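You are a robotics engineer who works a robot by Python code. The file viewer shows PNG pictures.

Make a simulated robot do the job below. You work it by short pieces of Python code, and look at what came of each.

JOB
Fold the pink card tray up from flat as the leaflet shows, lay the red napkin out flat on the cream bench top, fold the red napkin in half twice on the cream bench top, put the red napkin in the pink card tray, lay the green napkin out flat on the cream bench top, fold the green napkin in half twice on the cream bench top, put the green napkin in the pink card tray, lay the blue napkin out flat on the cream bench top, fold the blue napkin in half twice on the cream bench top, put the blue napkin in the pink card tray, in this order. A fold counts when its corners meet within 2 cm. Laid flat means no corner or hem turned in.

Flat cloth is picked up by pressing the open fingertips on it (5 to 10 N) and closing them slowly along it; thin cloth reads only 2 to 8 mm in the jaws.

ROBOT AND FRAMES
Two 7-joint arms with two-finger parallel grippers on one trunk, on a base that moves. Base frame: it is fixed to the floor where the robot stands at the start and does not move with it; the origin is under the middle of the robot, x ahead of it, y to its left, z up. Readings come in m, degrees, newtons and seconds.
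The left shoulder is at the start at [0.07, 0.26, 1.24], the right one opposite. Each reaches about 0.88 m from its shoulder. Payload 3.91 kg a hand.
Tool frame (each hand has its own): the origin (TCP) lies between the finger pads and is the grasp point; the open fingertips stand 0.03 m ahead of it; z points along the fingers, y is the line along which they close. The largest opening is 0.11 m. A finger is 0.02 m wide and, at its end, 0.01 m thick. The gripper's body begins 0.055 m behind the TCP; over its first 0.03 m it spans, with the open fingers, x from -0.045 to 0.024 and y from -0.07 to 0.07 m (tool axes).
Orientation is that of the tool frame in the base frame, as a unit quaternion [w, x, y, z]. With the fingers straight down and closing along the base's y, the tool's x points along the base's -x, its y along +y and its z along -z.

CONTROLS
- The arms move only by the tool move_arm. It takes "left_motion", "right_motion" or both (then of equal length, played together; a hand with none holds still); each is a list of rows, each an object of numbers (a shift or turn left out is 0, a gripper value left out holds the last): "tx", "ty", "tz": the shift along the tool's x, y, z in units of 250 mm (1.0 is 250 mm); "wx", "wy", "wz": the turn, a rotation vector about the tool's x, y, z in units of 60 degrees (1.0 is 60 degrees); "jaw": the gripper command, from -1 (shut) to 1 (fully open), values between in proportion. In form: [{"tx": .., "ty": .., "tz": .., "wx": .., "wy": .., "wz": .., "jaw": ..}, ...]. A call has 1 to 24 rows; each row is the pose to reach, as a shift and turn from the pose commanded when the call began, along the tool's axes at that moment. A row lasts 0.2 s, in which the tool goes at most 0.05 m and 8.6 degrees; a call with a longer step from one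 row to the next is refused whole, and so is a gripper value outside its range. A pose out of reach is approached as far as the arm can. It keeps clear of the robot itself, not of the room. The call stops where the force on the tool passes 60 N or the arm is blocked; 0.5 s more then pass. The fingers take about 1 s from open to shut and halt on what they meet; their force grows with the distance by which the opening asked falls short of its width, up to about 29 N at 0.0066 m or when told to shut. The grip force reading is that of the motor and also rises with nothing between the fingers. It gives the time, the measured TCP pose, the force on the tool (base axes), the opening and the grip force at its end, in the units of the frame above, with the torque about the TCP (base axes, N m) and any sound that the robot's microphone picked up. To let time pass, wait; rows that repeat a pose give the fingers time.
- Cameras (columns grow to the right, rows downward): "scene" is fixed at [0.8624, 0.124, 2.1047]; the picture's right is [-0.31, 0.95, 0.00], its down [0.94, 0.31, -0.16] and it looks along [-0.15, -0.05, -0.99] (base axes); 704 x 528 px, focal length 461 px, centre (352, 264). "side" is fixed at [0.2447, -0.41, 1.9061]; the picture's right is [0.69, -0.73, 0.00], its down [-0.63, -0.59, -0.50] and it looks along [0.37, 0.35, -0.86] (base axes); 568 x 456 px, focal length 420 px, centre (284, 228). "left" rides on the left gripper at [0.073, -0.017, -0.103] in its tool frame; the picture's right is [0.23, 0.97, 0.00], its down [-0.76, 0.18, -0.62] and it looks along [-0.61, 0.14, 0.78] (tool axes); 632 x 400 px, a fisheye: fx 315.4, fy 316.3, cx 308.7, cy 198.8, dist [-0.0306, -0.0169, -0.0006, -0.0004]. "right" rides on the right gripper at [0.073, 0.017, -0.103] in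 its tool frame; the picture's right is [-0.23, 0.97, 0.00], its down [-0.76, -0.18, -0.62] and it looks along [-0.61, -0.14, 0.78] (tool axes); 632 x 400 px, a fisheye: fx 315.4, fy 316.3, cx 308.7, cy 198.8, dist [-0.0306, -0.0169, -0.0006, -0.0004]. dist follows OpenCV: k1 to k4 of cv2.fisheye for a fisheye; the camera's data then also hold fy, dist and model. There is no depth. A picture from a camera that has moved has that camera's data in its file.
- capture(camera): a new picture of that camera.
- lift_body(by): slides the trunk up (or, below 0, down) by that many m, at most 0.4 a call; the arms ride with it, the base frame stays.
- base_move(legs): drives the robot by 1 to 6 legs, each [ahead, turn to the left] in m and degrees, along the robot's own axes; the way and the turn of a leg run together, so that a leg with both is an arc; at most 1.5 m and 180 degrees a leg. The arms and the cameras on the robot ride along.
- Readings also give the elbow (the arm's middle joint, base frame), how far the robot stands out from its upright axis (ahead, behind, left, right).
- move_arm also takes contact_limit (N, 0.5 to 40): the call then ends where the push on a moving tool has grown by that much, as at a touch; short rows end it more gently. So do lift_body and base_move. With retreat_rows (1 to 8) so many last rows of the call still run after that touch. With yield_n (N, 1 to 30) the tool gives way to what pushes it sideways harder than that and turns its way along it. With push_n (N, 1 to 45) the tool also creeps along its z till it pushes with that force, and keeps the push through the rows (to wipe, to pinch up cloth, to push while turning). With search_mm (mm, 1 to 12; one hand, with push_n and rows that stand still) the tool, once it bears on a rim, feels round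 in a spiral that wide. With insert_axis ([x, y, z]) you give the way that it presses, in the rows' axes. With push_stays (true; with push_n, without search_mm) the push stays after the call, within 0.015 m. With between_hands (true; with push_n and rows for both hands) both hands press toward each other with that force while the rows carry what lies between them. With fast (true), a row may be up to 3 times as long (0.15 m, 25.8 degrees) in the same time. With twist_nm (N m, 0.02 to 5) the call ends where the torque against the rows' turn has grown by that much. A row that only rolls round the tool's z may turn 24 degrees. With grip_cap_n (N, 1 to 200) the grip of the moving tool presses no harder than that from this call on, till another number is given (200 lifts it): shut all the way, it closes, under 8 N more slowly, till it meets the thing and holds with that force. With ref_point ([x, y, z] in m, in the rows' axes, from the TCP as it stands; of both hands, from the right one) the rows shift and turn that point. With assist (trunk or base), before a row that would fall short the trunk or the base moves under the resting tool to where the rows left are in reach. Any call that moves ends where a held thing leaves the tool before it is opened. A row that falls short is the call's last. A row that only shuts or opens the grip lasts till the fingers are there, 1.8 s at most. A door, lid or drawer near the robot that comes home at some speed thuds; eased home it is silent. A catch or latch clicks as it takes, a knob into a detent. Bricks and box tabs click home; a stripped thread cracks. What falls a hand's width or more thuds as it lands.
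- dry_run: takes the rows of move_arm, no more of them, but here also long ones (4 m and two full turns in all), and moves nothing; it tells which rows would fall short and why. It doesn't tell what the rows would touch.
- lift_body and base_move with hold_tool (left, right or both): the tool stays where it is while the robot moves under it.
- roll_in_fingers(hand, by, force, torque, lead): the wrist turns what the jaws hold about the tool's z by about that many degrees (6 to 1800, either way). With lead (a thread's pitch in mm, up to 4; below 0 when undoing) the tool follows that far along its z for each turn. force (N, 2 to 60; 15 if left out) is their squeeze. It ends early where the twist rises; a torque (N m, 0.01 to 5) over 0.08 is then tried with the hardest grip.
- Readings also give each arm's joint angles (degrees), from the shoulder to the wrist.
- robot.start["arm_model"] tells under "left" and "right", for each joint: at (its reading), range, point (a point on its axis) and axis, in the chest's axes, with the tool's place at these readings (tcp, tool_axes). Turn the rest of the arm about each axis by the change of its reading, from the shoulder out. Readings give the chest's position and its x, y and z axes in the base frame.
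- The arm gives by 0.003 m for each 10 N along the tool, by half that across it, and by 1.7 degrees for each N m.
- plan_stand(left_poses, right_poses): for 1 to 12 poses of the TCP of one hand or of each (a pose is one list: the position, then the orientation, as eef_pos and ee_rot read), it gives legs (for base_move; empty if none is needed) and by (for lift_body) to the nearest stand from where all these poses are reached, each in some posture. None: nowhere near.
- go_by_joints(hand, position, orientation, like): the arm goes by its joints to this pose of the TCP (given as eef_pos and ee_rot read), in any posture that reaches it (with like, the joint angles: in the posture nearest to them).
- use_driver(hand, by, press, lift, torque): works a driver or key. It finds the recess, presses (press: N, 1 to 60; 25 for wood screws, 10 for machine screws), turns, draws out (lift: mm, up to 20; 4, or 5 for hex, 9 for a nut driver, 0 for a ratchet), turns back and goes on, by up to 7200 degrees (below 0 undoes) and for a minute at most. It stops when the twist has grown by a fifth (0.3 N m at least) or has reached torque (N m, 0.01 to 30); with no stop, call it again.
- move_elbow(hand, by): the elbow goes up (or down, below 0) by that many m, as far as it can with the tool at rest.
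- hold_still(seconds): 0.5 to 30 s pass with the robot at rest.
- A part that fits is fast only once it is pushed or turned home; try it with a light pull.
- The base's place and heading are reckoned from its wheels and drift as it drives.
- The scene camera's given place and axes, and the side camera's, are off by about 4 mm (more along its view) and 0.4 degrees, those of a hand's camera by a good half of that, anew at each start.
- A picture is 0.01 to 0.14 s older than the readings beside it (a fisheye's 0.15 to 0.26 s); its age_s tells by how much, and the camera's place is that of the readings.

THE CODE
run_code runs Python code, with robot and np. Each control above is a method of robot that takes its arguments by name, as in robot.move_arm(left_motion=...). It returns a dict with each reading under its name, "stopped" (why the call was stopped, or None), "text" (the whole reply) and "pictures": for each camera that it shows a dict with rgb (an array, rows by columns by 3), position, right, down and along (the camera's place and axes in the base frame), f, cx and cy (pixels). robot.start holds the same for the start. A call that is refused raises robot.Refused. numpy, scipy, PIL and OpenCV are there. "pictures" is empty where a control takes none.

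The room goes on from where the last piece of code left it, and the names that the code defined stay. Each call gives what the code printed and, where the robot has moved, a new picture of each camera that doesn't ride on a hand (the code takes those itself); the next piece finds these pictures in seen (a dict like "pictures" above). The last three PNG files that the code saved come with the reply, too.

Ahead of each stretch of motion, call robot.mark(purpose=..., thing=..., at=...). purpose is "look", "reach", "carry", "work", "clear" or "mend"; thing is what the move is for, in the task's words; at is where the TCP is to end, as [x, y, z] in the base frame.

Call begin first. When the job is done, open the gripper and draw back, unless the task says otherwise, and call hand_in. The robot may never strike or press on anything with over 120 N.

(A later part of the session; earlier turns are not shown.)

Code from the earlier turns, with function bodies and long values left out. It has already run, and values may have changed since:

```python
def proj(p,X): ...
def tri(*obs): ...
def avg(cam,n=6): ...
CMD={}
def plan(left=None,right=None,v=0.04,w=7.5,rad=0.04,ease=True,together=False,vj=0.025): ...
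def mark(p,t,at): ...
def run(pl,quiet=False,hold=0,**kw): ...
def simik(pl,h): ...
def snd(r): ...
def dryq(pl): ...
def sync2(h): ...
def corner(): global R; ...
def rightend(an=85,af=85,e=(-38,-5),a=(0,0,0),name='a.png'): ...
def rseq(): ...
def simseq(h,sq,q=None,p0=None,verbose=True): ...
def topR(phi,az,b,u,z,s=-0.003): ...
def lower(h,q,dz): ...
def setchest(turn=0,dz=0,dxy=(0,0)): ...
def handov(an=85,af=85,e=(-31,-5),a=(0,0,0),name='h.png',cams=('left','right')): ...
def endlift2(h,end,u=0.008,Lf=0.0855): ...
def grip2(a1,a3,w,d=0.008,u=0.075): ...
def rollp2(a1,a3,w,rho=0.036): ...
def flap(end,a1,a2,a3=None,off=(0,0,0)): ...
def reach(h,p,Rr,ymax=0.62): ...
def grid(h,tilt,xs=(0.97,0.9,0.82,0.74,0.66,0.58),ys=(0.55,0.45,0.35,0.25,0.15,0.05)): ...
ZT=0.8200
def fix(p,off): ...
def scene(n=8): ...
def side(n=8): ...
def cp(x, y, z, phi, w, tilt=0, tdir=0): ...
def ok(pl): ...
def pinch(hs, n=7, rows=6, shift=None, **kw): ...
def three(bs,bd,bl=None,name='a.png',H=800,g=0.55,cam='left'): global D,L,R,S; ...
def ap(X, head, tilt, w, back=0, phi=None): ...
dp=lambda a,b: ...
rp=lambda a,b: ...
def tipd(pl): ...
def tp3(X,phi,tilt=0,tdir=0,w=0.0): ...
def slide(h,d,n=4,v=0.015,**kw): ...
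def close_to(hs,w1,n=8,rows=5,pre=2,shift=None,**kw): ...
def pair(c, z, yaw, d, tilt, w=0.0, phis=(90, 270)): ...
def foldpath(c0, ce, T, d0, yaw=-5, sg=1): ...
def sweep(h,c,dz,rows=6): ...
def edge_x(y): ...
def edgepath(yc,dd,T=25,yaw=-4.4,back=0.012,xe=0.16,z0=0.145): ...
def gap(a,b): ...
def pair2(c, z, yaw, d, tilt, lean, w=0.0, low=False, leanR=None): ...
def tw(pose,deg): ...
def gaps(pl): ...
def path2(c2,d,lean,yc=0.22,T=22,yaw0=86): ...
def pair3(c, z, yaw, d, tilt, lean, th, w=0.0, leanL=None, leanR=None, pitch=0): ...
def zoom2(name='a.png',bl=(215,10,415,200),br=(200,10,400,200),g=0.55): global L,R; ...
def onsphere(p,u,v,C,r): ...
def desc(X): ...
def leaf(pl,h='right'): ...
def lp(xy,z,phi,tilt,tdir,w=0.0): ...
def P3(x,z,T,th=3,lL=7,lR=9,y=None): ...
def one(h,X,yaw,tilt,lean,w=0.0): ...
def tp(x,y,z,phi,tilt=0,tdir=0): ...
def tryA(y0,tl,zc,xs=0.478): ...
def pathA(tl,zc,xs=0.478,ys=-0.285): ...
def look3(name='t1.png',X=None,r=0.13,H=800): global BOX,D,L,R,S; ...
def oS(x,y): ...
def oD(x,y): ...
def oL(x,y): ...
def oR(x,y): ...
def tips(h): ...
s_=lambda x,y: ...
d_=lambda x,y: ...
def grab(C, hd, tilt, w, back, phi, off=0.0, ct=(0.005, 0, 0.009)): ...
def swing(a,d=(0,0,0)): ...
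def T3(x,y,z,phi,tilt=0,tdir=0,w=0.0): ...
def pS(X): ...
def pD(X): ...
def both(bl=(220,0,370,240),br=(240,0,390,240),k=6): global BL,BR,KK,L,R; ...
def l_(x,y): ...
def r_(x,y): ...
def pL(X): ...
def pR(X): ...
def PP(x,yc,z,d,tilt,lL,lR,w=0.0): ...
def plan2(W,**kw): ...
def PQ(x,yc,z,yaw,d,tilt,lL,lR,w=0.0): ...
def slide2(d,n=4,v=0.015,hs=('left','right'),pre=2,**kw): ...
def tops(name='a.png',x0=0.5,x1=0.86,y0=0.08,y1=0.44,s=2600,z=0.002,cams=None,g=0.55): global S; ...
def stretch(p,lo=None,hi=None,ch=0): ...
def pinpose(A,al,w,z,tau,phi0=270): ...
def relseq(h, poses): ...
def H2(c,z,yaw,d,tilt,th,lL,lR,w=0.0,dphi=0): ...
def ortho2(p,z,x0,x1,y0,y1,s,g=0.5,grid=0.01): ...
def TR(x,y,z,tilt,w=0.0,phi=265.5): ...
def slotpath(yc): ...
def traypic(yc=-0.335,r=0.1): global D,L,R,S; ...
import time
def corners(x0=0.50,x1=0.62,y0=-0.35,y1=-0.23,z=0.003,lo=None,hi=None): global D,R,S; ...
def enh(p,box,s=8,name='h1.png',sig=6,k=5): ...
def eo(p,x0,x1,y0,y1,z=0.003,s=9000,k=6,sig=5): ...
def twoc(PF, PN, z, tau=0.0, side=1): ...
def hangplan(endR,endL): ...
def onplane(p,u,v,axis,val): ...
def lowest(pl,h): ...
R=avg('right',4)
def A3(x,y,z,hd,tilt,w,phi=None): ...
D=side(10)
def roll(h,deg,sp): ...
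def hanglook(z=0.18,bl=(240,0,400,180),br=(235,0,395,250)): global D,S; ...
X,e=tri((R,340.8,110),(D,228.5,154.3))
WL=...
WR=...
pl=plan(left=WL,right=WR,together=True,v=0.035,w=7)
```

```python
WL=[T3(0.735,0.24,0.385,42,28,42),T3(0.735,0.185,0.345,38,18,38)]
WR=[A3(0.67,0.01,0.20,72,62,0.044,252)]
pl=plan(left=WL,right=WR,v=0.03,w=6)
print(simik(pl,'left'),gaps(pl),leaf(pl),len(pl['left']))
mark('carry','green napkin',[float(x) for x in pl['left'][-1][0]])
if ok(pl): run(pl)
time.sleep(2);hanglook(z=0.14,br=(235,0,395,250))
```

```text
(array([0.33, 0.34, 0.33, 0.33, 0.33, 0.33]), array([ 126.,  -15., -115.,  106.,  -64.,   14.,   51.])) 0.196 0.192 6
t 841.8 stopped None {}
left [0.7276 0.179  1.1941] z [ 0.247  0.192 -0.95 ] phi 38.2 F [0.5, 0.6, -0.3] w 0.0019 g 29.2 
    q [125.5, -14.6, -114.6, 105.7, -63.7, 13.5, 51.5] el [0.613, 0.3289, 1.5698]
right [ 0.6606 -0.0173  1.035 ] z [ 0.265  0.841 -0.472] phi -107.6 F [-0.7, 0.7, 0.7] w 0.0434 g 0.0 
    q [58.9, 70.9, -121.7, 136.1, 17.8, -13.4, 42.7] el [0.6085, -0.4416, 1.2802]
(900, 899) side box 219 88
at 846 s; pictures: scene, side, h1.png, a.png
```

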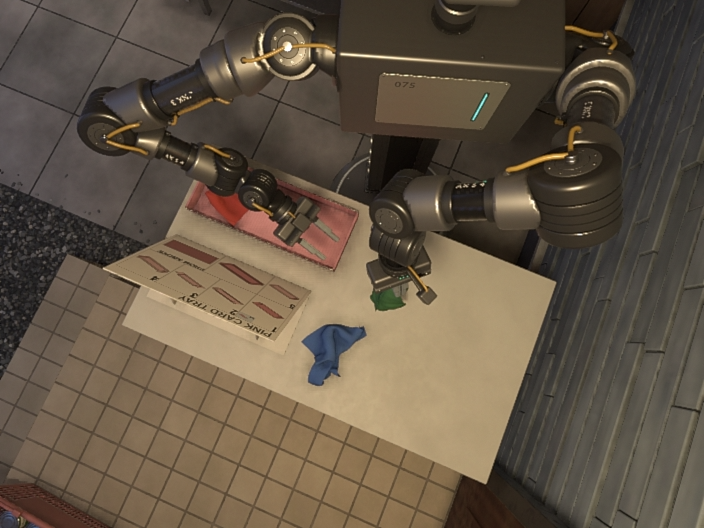

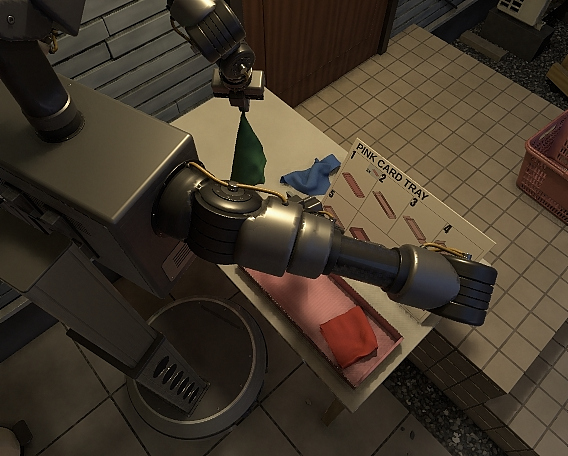

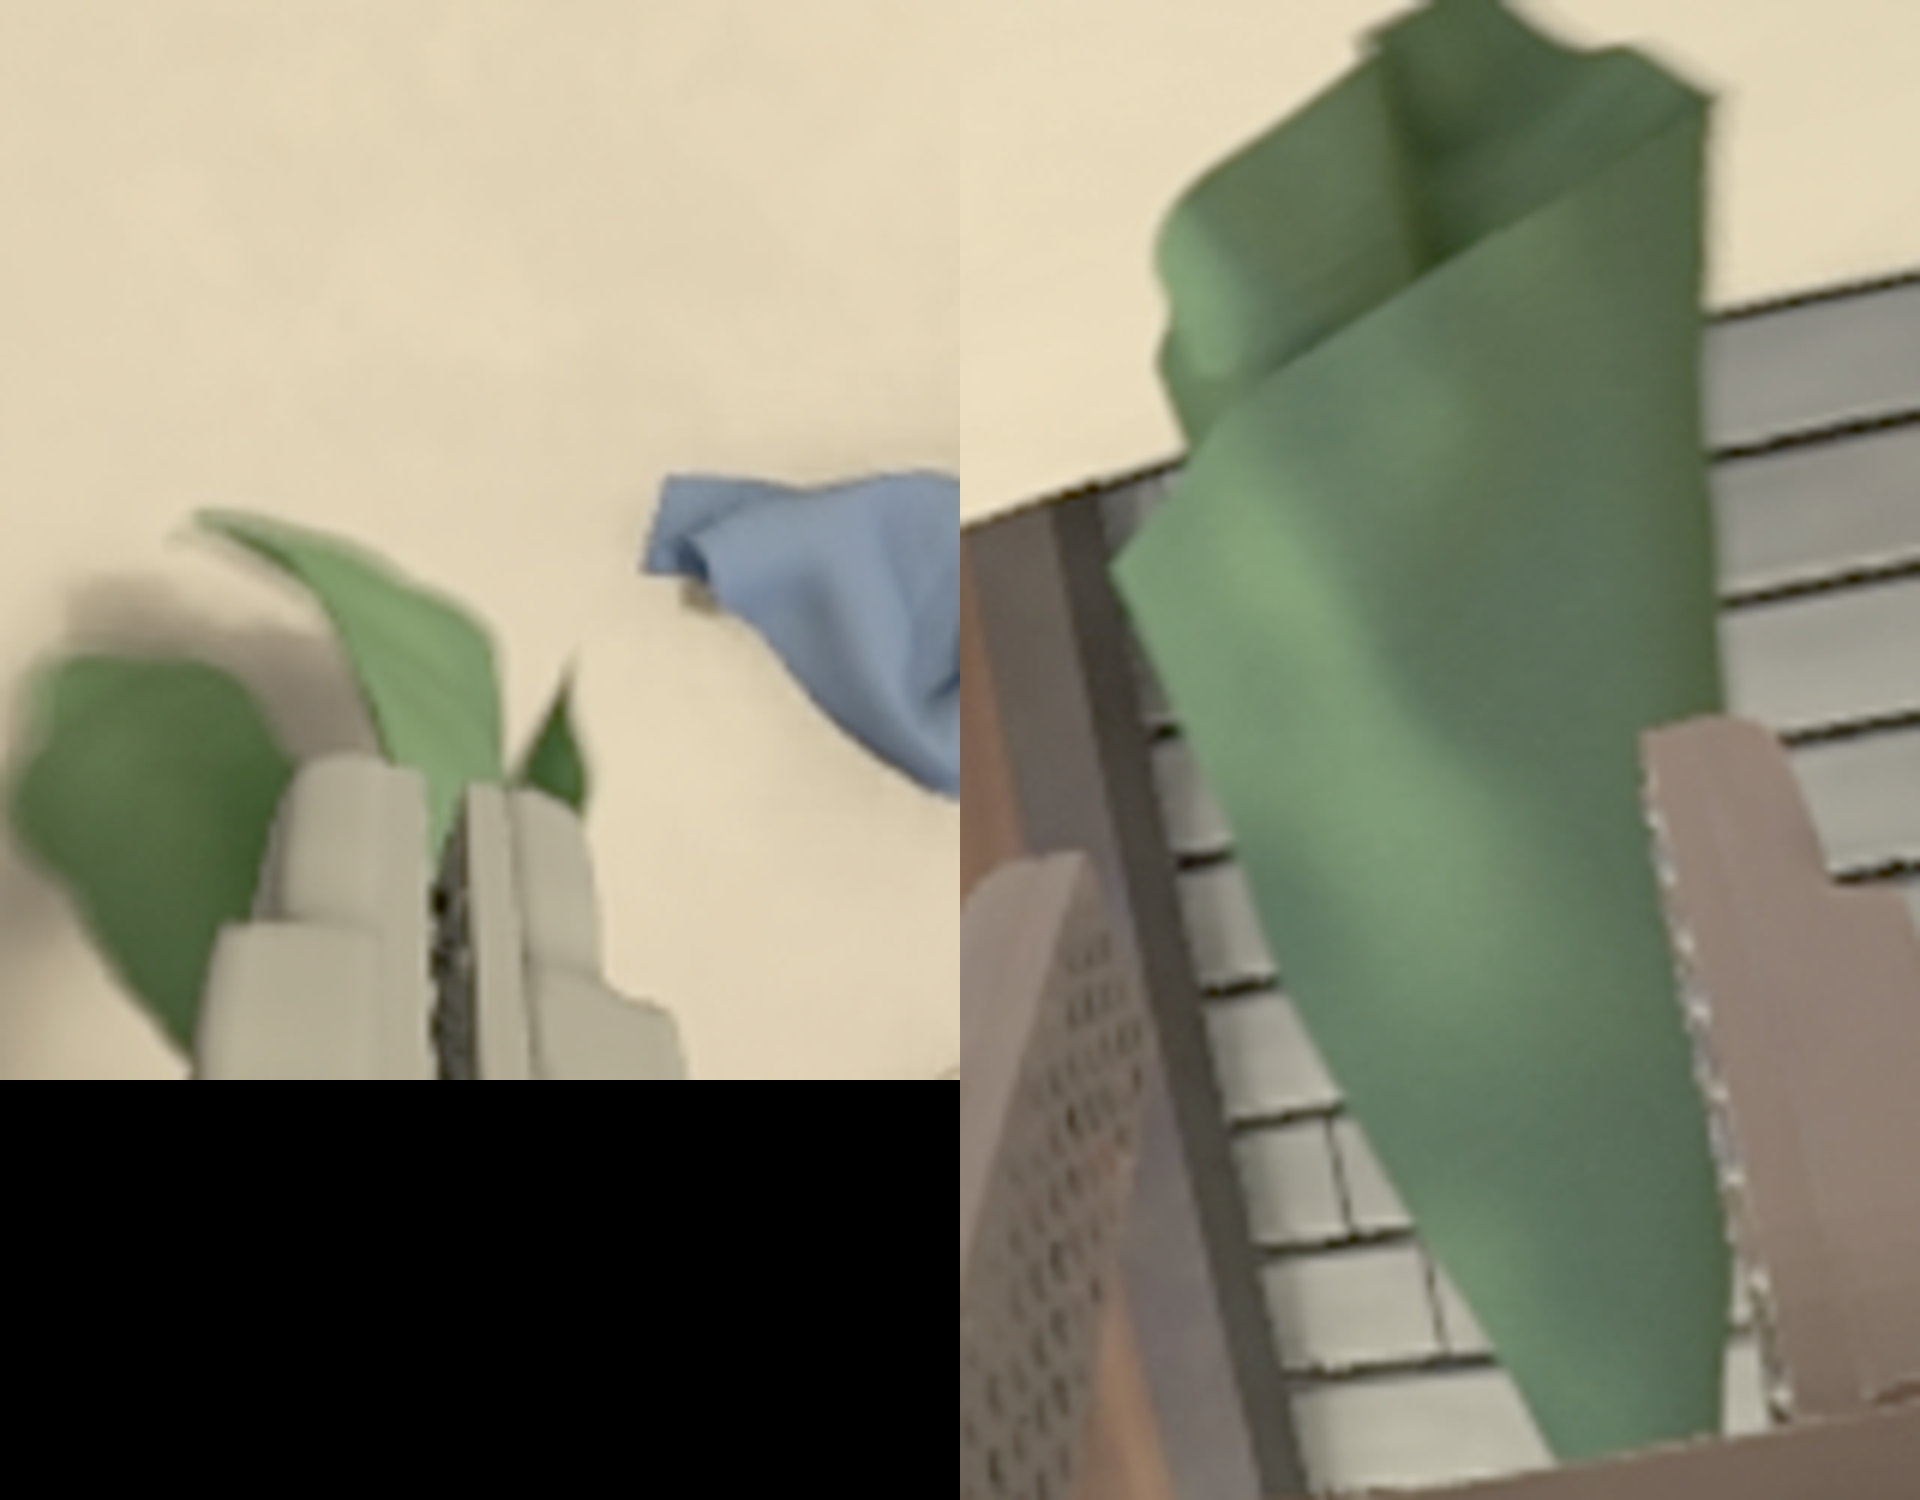

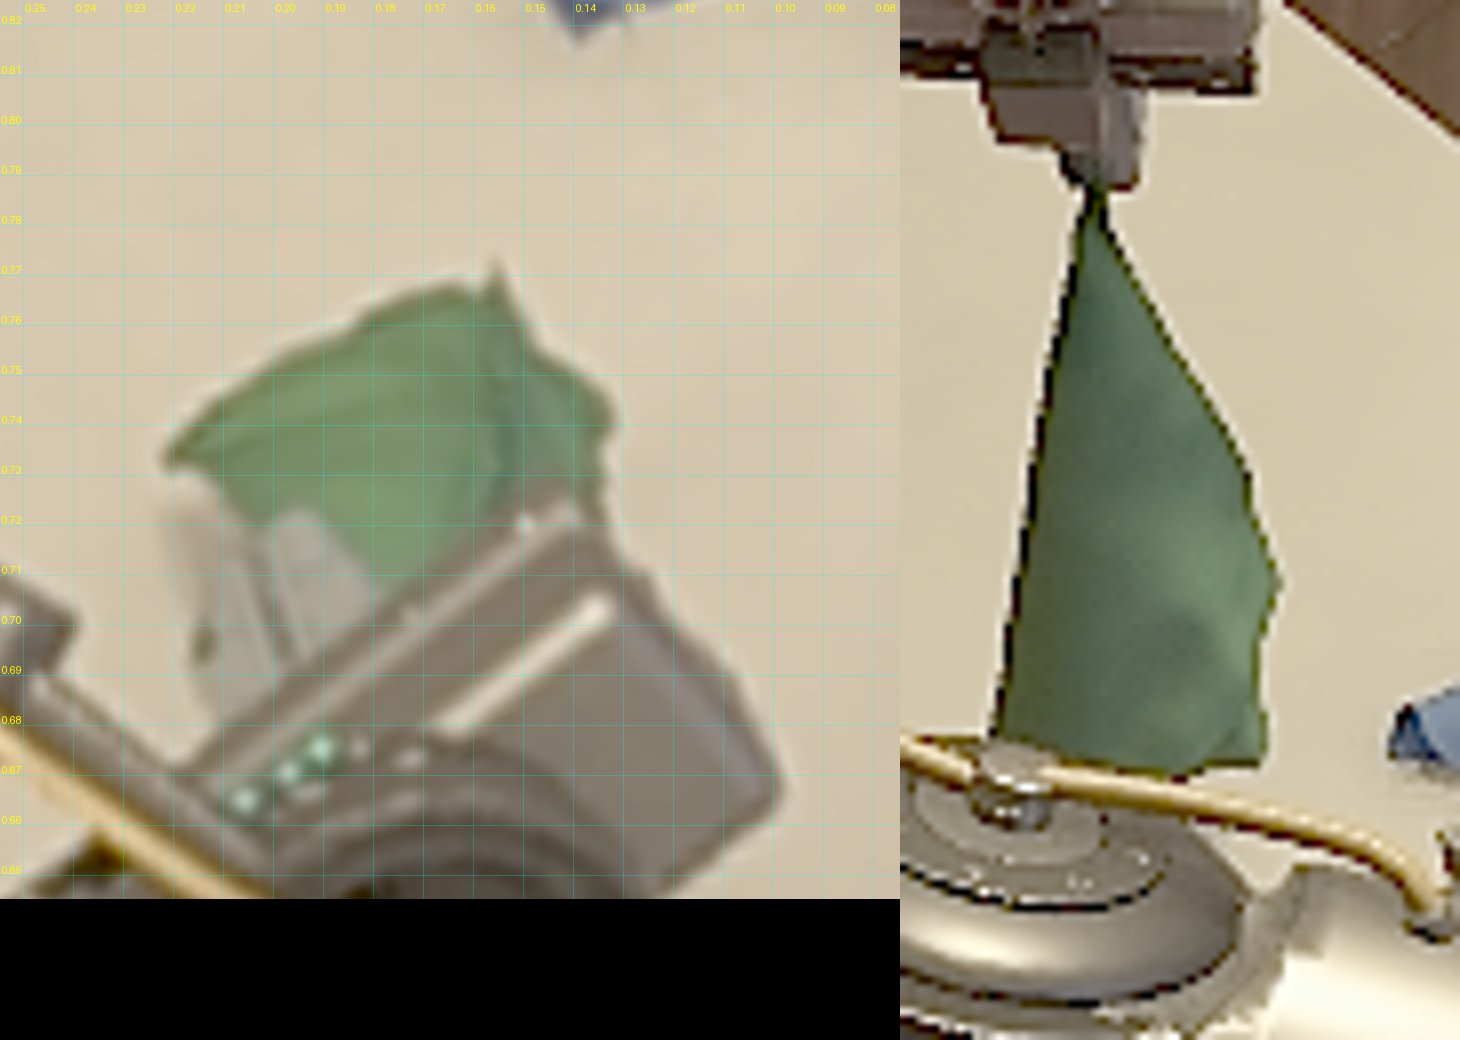

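```python
L=avg('left',1);R=avg('right',1)
X,e=tri((R,235+(1110-960)/6,570/6),(L,240+572/6,660/6));print('B',X-[0,0,ZT],e,X-tips('left'))
WL=[T3(0.735+(0.71-0.735)*t,0.185+(0.255-0.185)*t,0.345+0.05*t,38-112*t,18,38-112*t) for t in (0.2,0.4,0.6,0.8,1.0)]
WR=[A3(0.665,0.105,0.205,84,66,0.044)]
pl=plan(left=WL,right=WR,v=0.03,w=6,rad=0.01)
print(simik(pl,'left'),gaps(pl),leaf(pl),len(pl['left']))
mark('carry','green napkin',[float(x) for x in pl['left'][-1][0]])
if ok(pl): run(pl)
time.sleep(2);hanglook(z=0.18,br=(235,0,395,250))
```

```text
B [0.7743 0.1554 0.1356] [0.0016, 0.0016] [ 0.0392 -0.0294 -0.21  ]
(array([0.33, 0.34, 0.35, 0.36, 0.38, 0.39, 0.4 , 0.41, 0.43, 0.44, 0.45, 0.47, 0.48, 0.49, 0.5 , 0.51, 0.52, 0.52, 0.53, 0.53, 0.53]), array([ 128.,   18., -119.,  118.,  -40.,   20.,  -72.])) 0.195 0.192 21
t 850.7 stopped None {}
left [0.7084 0.2634 1.2436] z [ 0.085 -0.298 -0.951] phi -73.7 F [0.4, 0.7, -0.8] w 0.0019 g 29.6 
    q [128.2, 17.6, -119.1, 118.3, -39.9, 20.1, -71.9] el [0.5626, 0.5306, 1.5893]
right [0.6611 0.0764 1.0369] z [ 0.09   0.907 -0.411] phi -95.3 F [-0.4, 0.7, -0.3] w 0.0434 g 0.2 
    q [64.0, 55.3, -120.9, 131.1, 14.0, -13.0, 47.1] el [0.6823, -0.3707, 1.2536]
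(900, 899) side box 190 63
at 852 s; pictures: scene, side, h1.png, a.png
```

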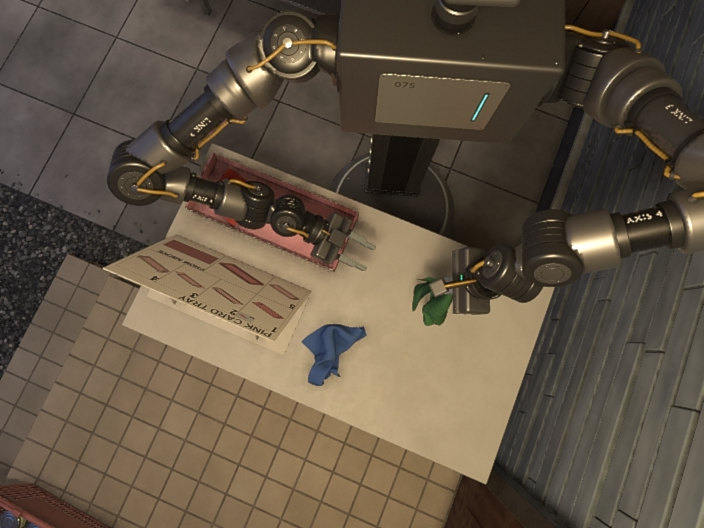

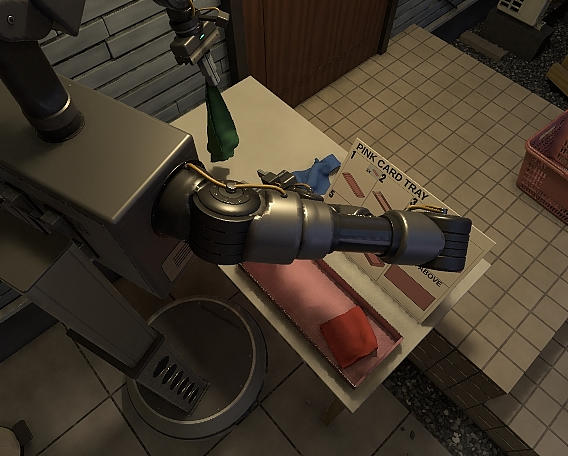

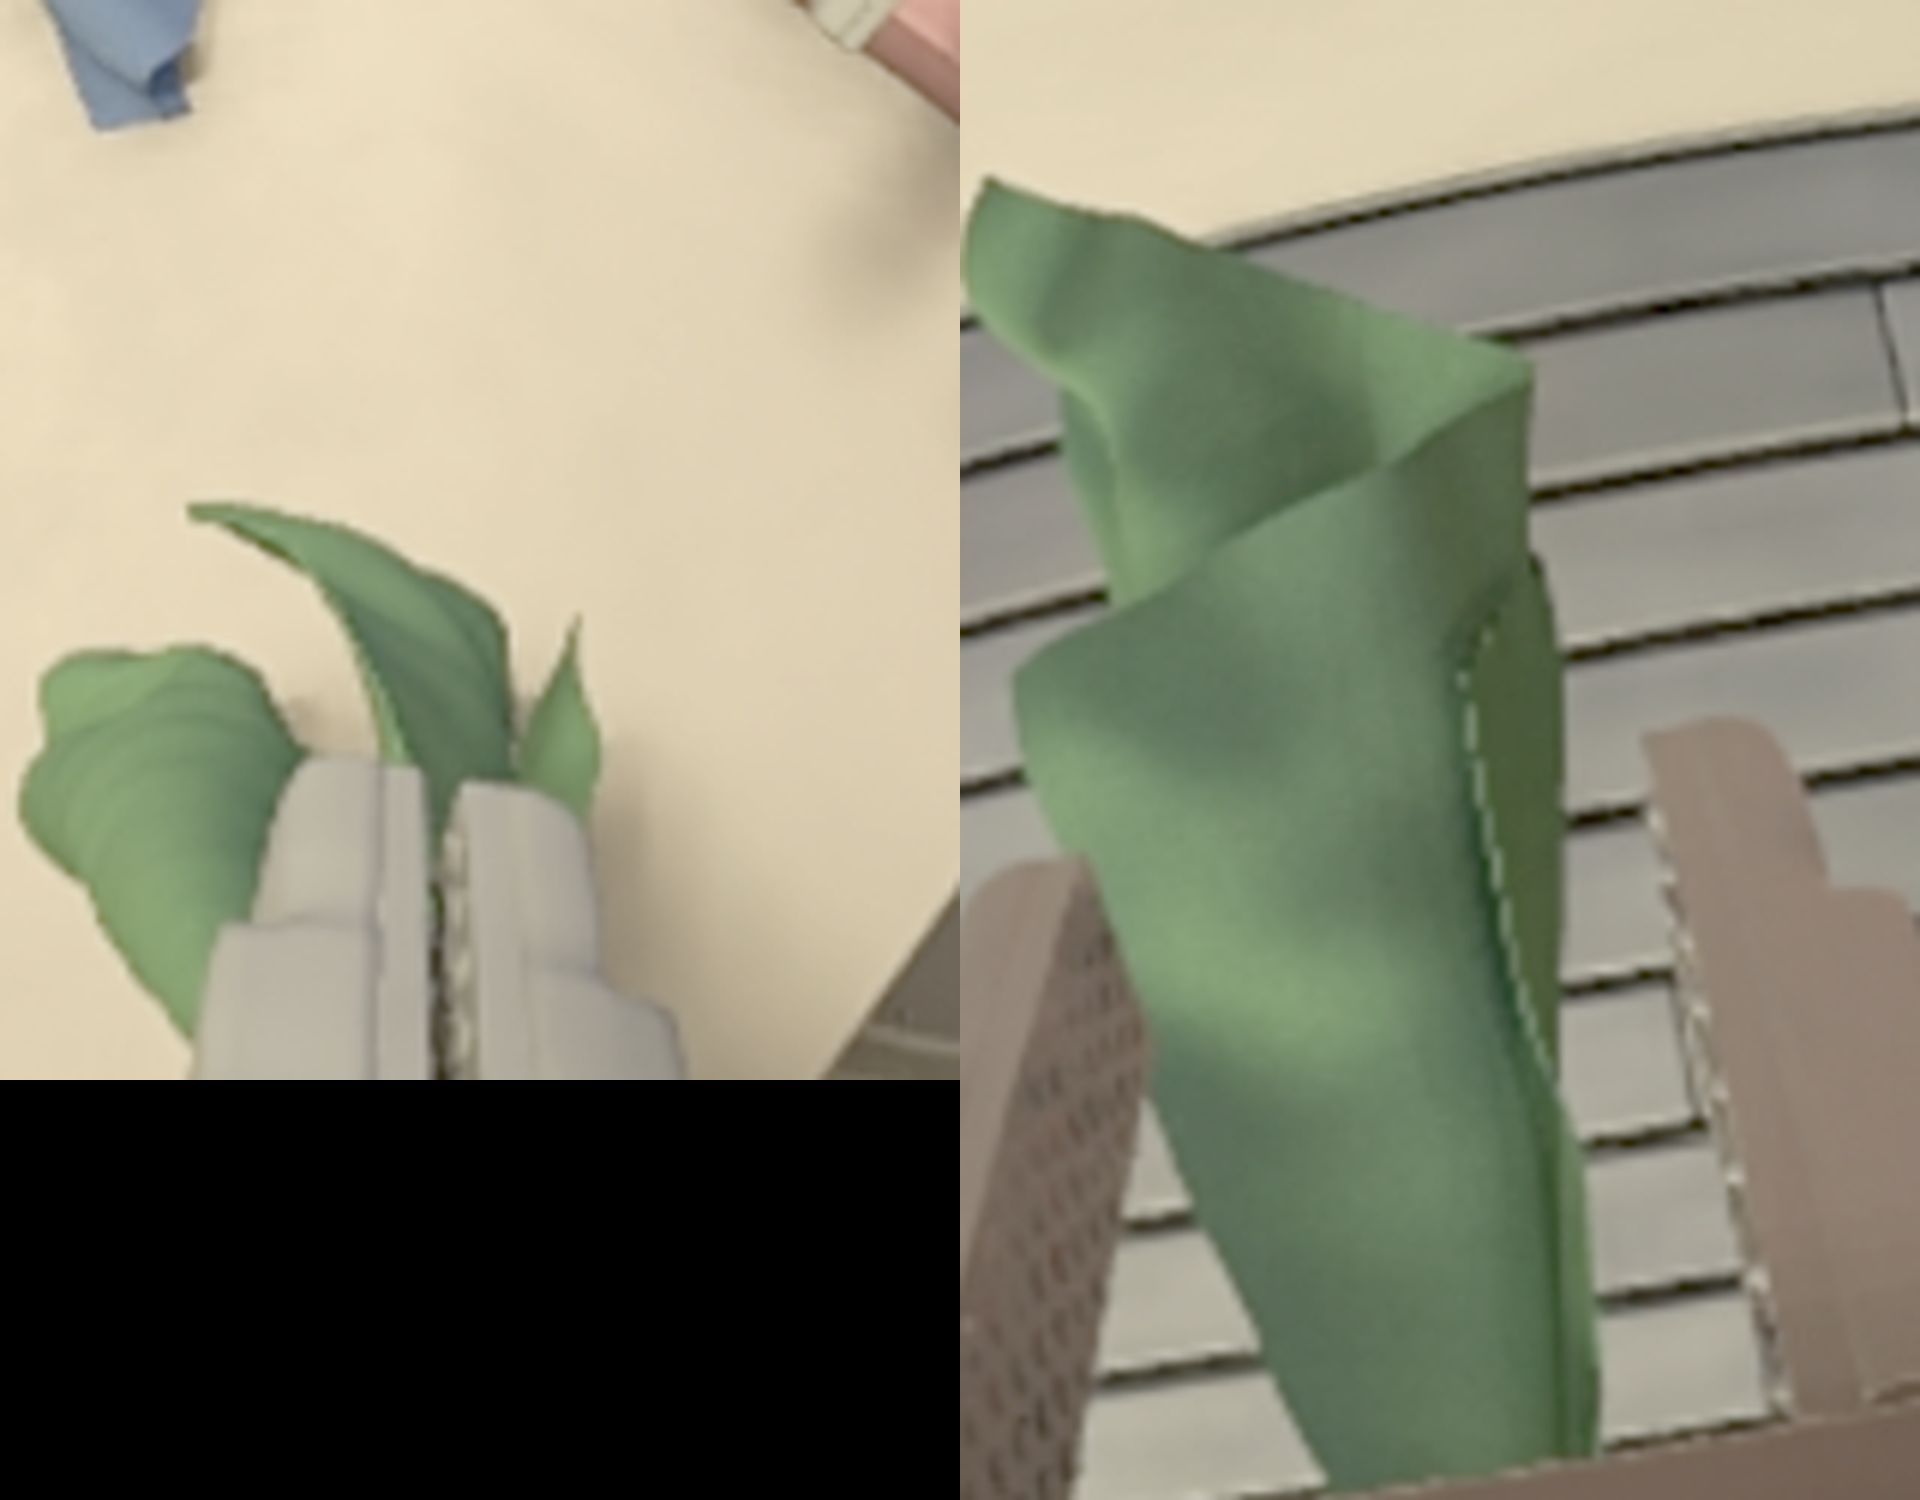

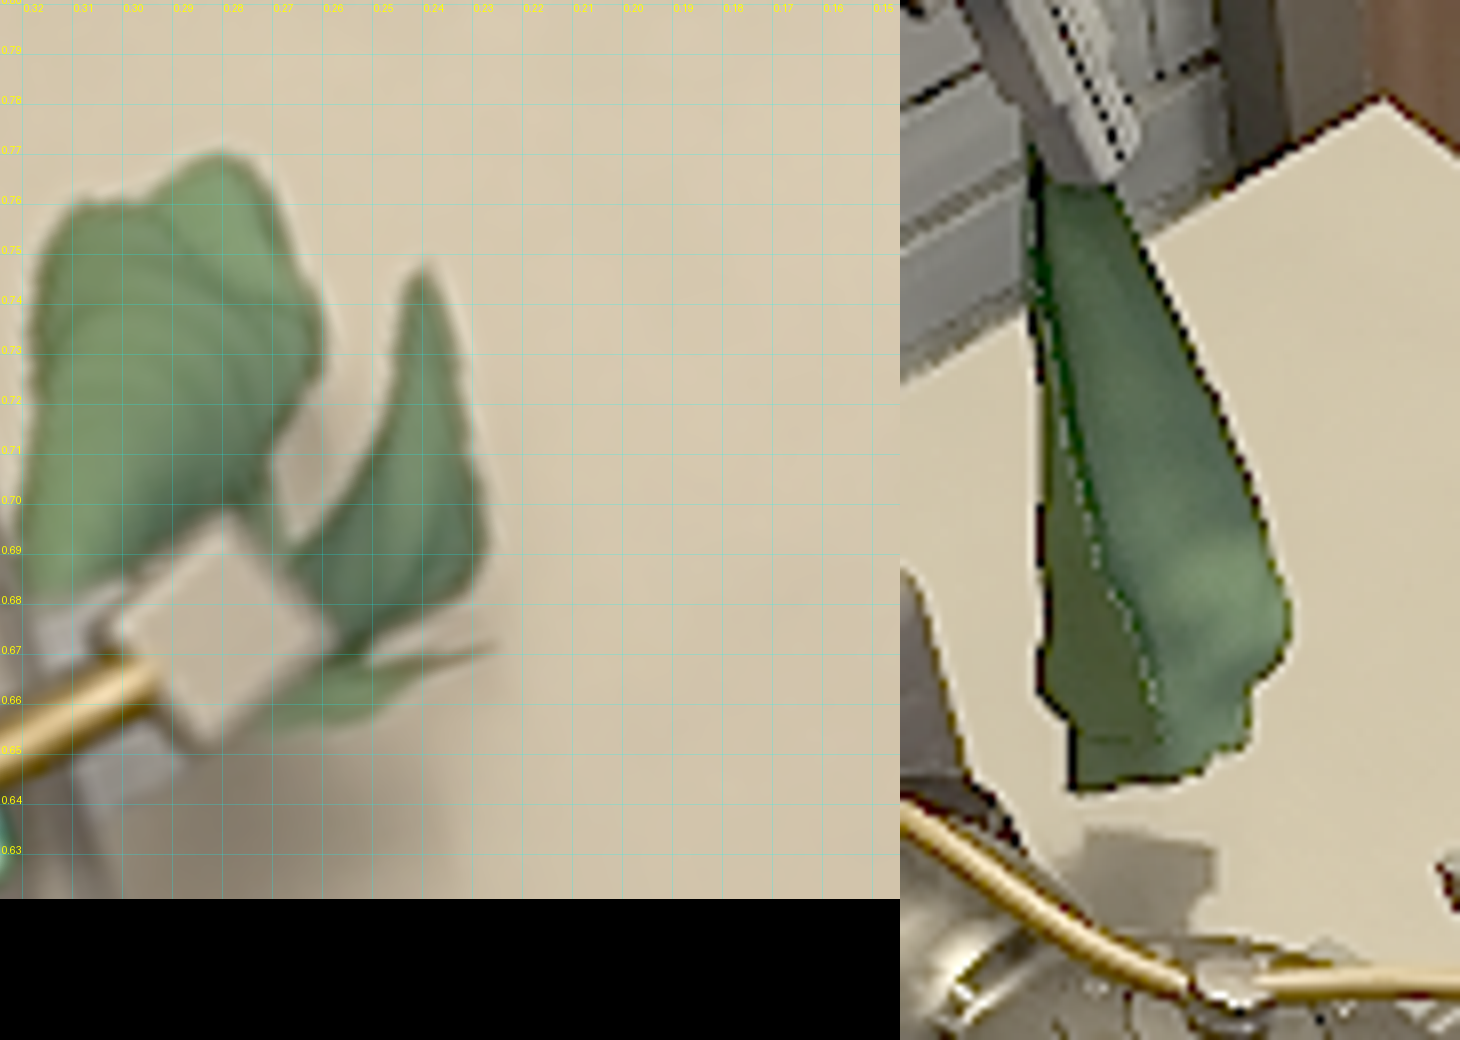

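```python
X,e=tri((R,317.5,107.5),(L,336.3,102.8));print('B',X-[0,0,ZT],e)
X2,e=tri((R,317.5,107.5),(L,336.3,102.8),(D,222.9,155.8));print('B',X2-[0,0,ZT],e)
# a hem point higher up: from the right and side cameras
for v in (130,160,180):
    u_={130:321,160:327.5,180:334}[v]
    for y in (0.24,0.255,0.27):
        P_=onplane(R,u_,v,1,y);print(v,P_,(np.array(proj(D,P_+[0,0,ZT]))-[190,63])*8+[900,0])
Cg=X
WR=[grab(Cg,98,66,0.04,0.045,278,-0.014)]
pl=plan(right=WR,v=0.03)
print(leaf(pl),min(gap(CMD['left'],b) for b in pl['right']))
mark('reach','green napkin',[float(x) for x in WR[-1][0]])
if ok(pl): run(pl)
both((270,20,400,160),(250,40,400,220),6)
print(proj(R,Cg),proj(L,Cg))
```

```text
B [0.6729 0.223  0.1813] [0.0001, 0.0001]
B [0.6737 0.2255 0.1835] [0.0024, 0.0025, 0.0034]
130 [0.677 0.24  0.202] [1138.674   688.4675]
130 [0.679 0.255 0.202] [1113.5715  662.2123]
130 [0.681 0.27  0.202] [1088.7252  636.2249]
160 [0.676 0.24  0.23 ] [1125.4333  634.3905]
160 [0.679 0.255 0.232] [1101.2325  602.1236]
160 [0.681 0.27  0.234] [1075.0071  571.7347]
180 [0.674 0.24  0.249] [1113.1308  598.5323]
180 [0.676 0.255 0.252] [1085.9097  565.4546]
180 [0.678 0.27  0.255] [1058.8516  532.5749]
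0.194 0.15837865660454398
t 853.5 stopped None {}
left [0.7082 0.2631 1.2439] z [ 0.085 -0.298 -0.951] phi -73.7 F [0.2, 0.2, 0.0] w 0.0019 g 28.8 
    q [128.3, 17.7, -119.0, 118.3, -40.0, 20.2, -71.8] el [0.5624, 0.5327, 1.5871]
right [0.6626 0.1733 1.0265] z [-0.129  0.904 -0.407] phi -82.4 F [0.0, -0.5, 1.0] w 0.0404 g 0.1 
    q [69.2, 38.4, -118.1, 119.4, 5.3, -6.4, 56.1] el [0.743, -0.2715, 1.2465]
[277.8294 126.6646] [336.2403 102.8482]
at 854 s; pictures: scene, side, h1.png
```

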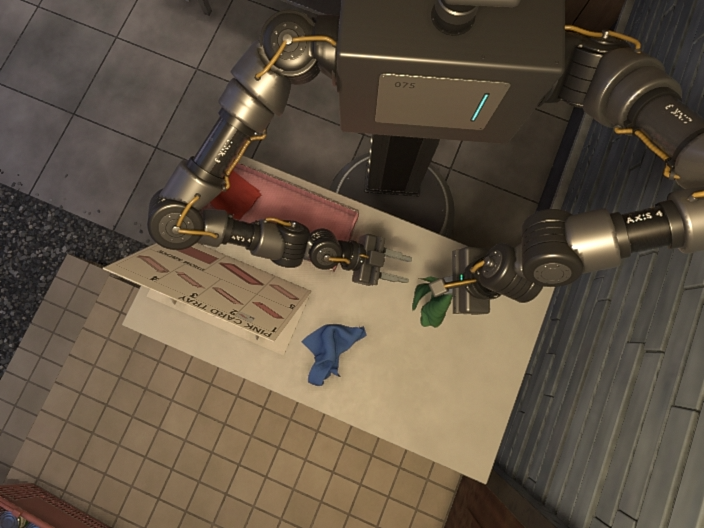

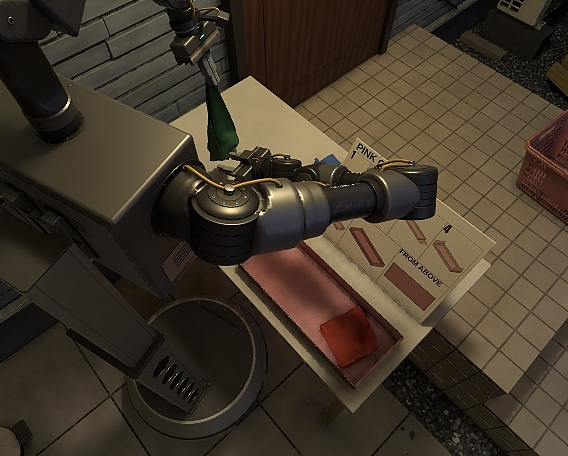

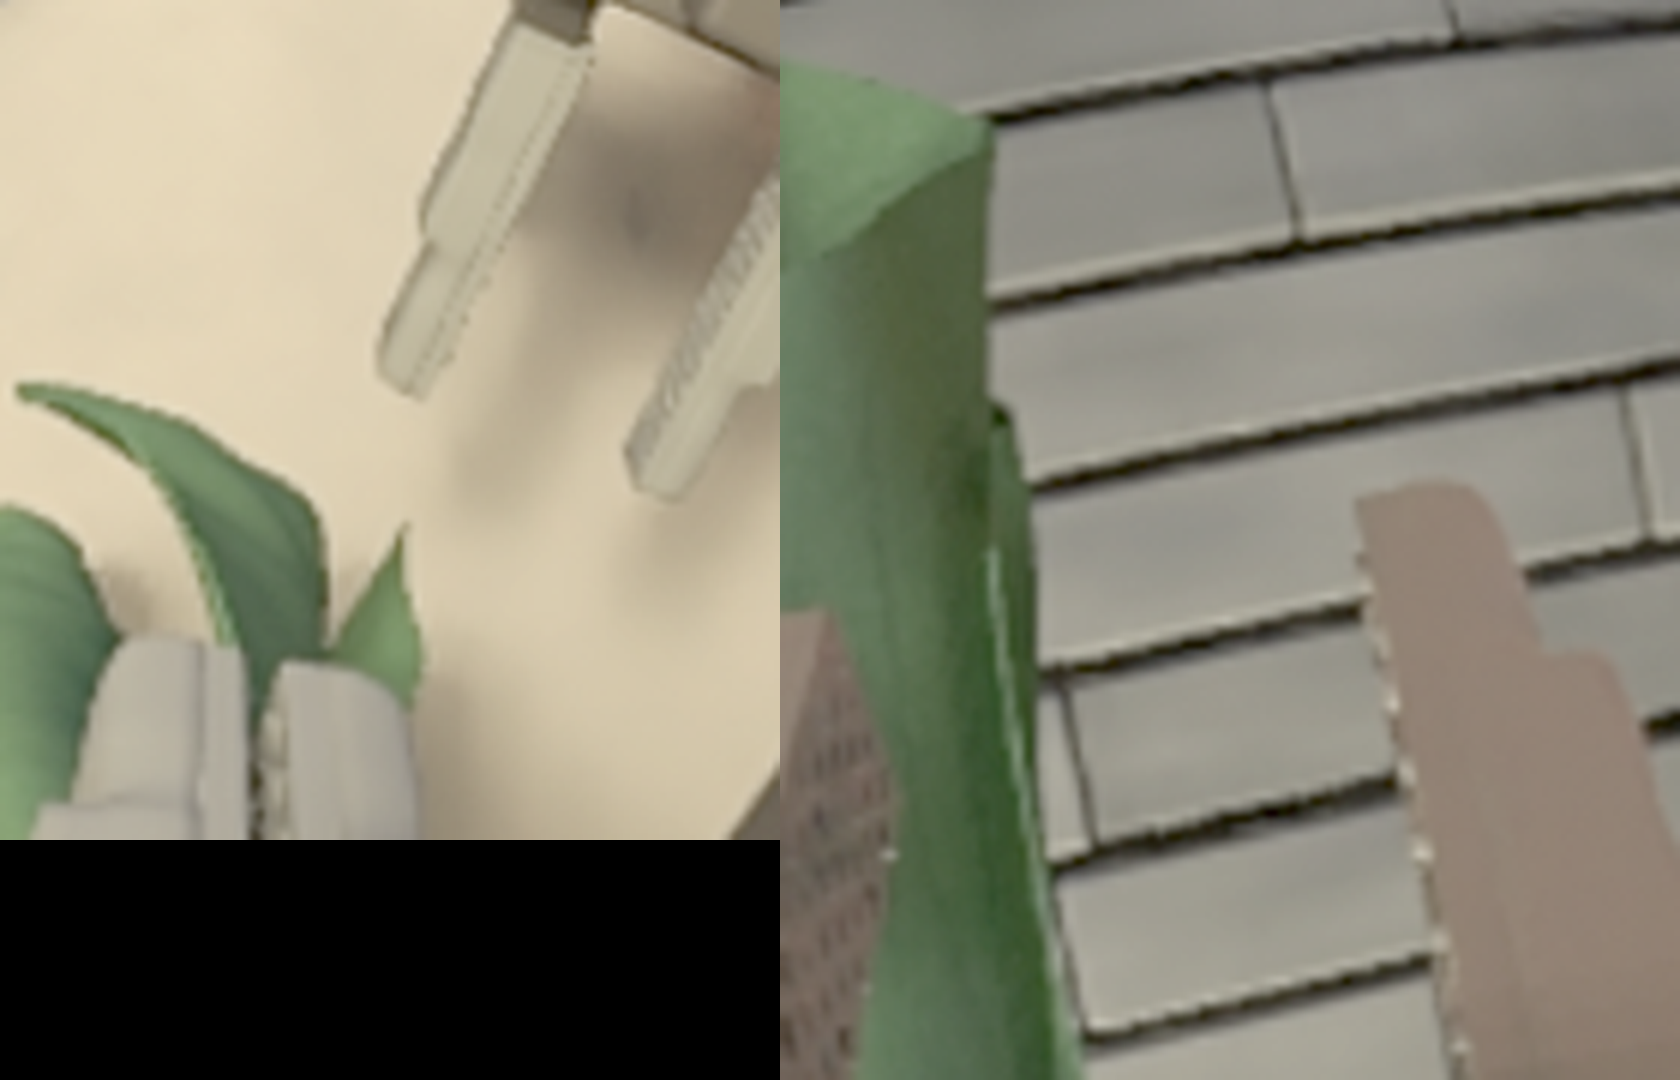

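```python
X,e=tri((R,285,130),(L,338,107));print('B',X-[0,0,ZT],e)
Cg=(X+Cg)/2*0+X
WR=[grab(Cg,99,61,0.036,0.022,279,-0.0155),grab(Cg,100,60,0.036,-0.001,280,-0.0155)]
pl=plan(right=WR,v=0.015,rad=0.01)
mark('reach','green napkin',[float(x) for x in WR[-1][0]])
if ok(pl): run(pl)
both((270,20,400,160),(230,60,380,240),6)
print(proj(R,Cg),proj(L,Cg))
```

```text
B [0.6693 0.2263 0.1841] [0.0002, 0.0002]
t 854.9 stopped None {}
left [0.7082 0.2634 1.2437] z [ 0.085 -0.298 -0.951] phi -73.7 F [-0.3, -0.1, 0.1] w 0.0019 g 29.2 
    q [128.1, 17.6, -119.1, 118.3, -39.9, 20.0, -71.9] el [0.5631, 0.5336, 1.5892]
right [0.6535 0.2173 1.011 ] z [-0.156  0.849 -0.505] phi -79.9 F [0.1, 0.0, -0.3] w 0.0368 g 0.1 
    q [71.4, 28.8, -118.2, 115.9, -0.3, -12.3, 62.0] el [0.7647, -0.2097, 1.2502]
[265.0756 171.5849] [338.0674 106.7077]
at 856 s; pictures: scene, side, h1.png
```

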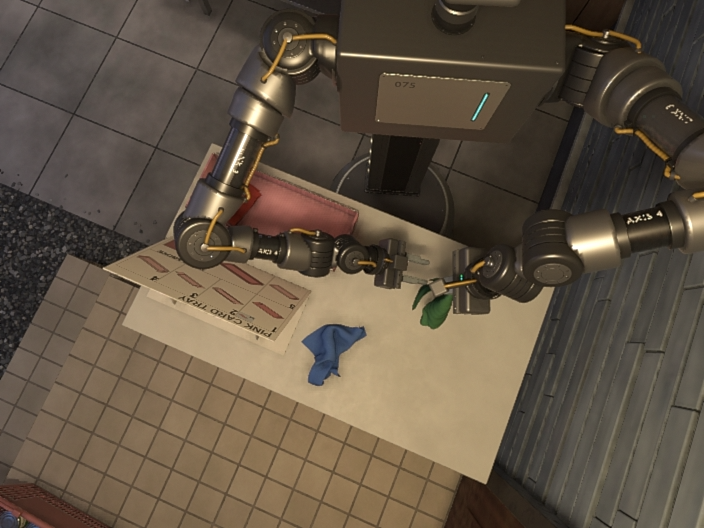

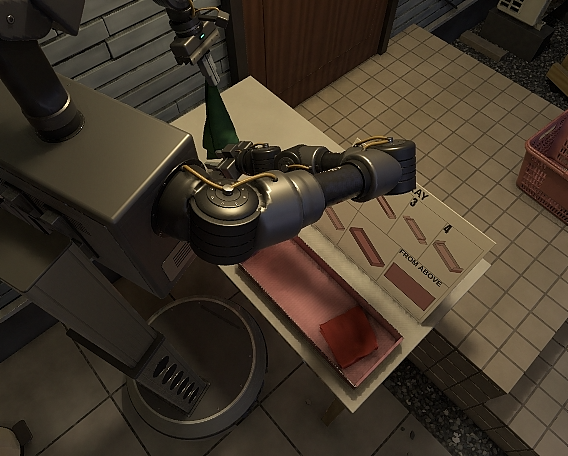

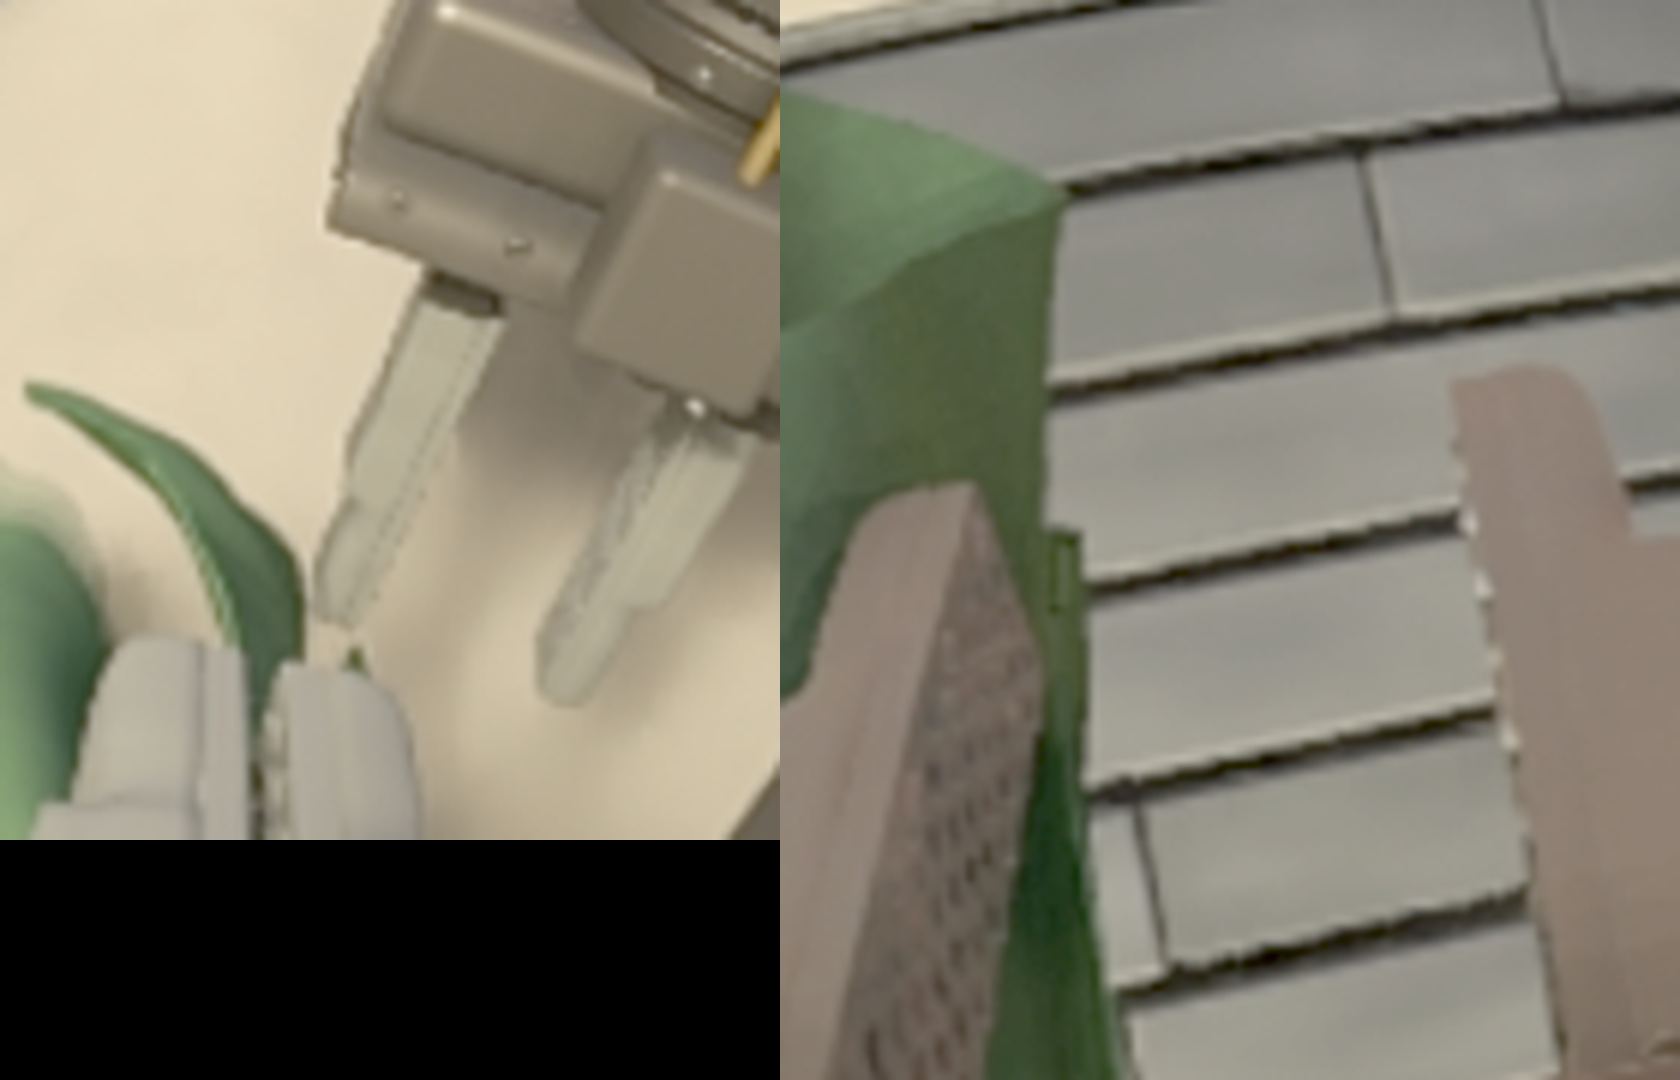

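```python
time.sleep(2)
both((270,20,400,160),(230,60,380,240),6)
S=scene(6);ortho2(S,0.18,0.62,0.80,0.17,0.35,5000,0.5,0.01).save('a.png')
```

```text
at 856 s; pictures: h1.png, a.png
```

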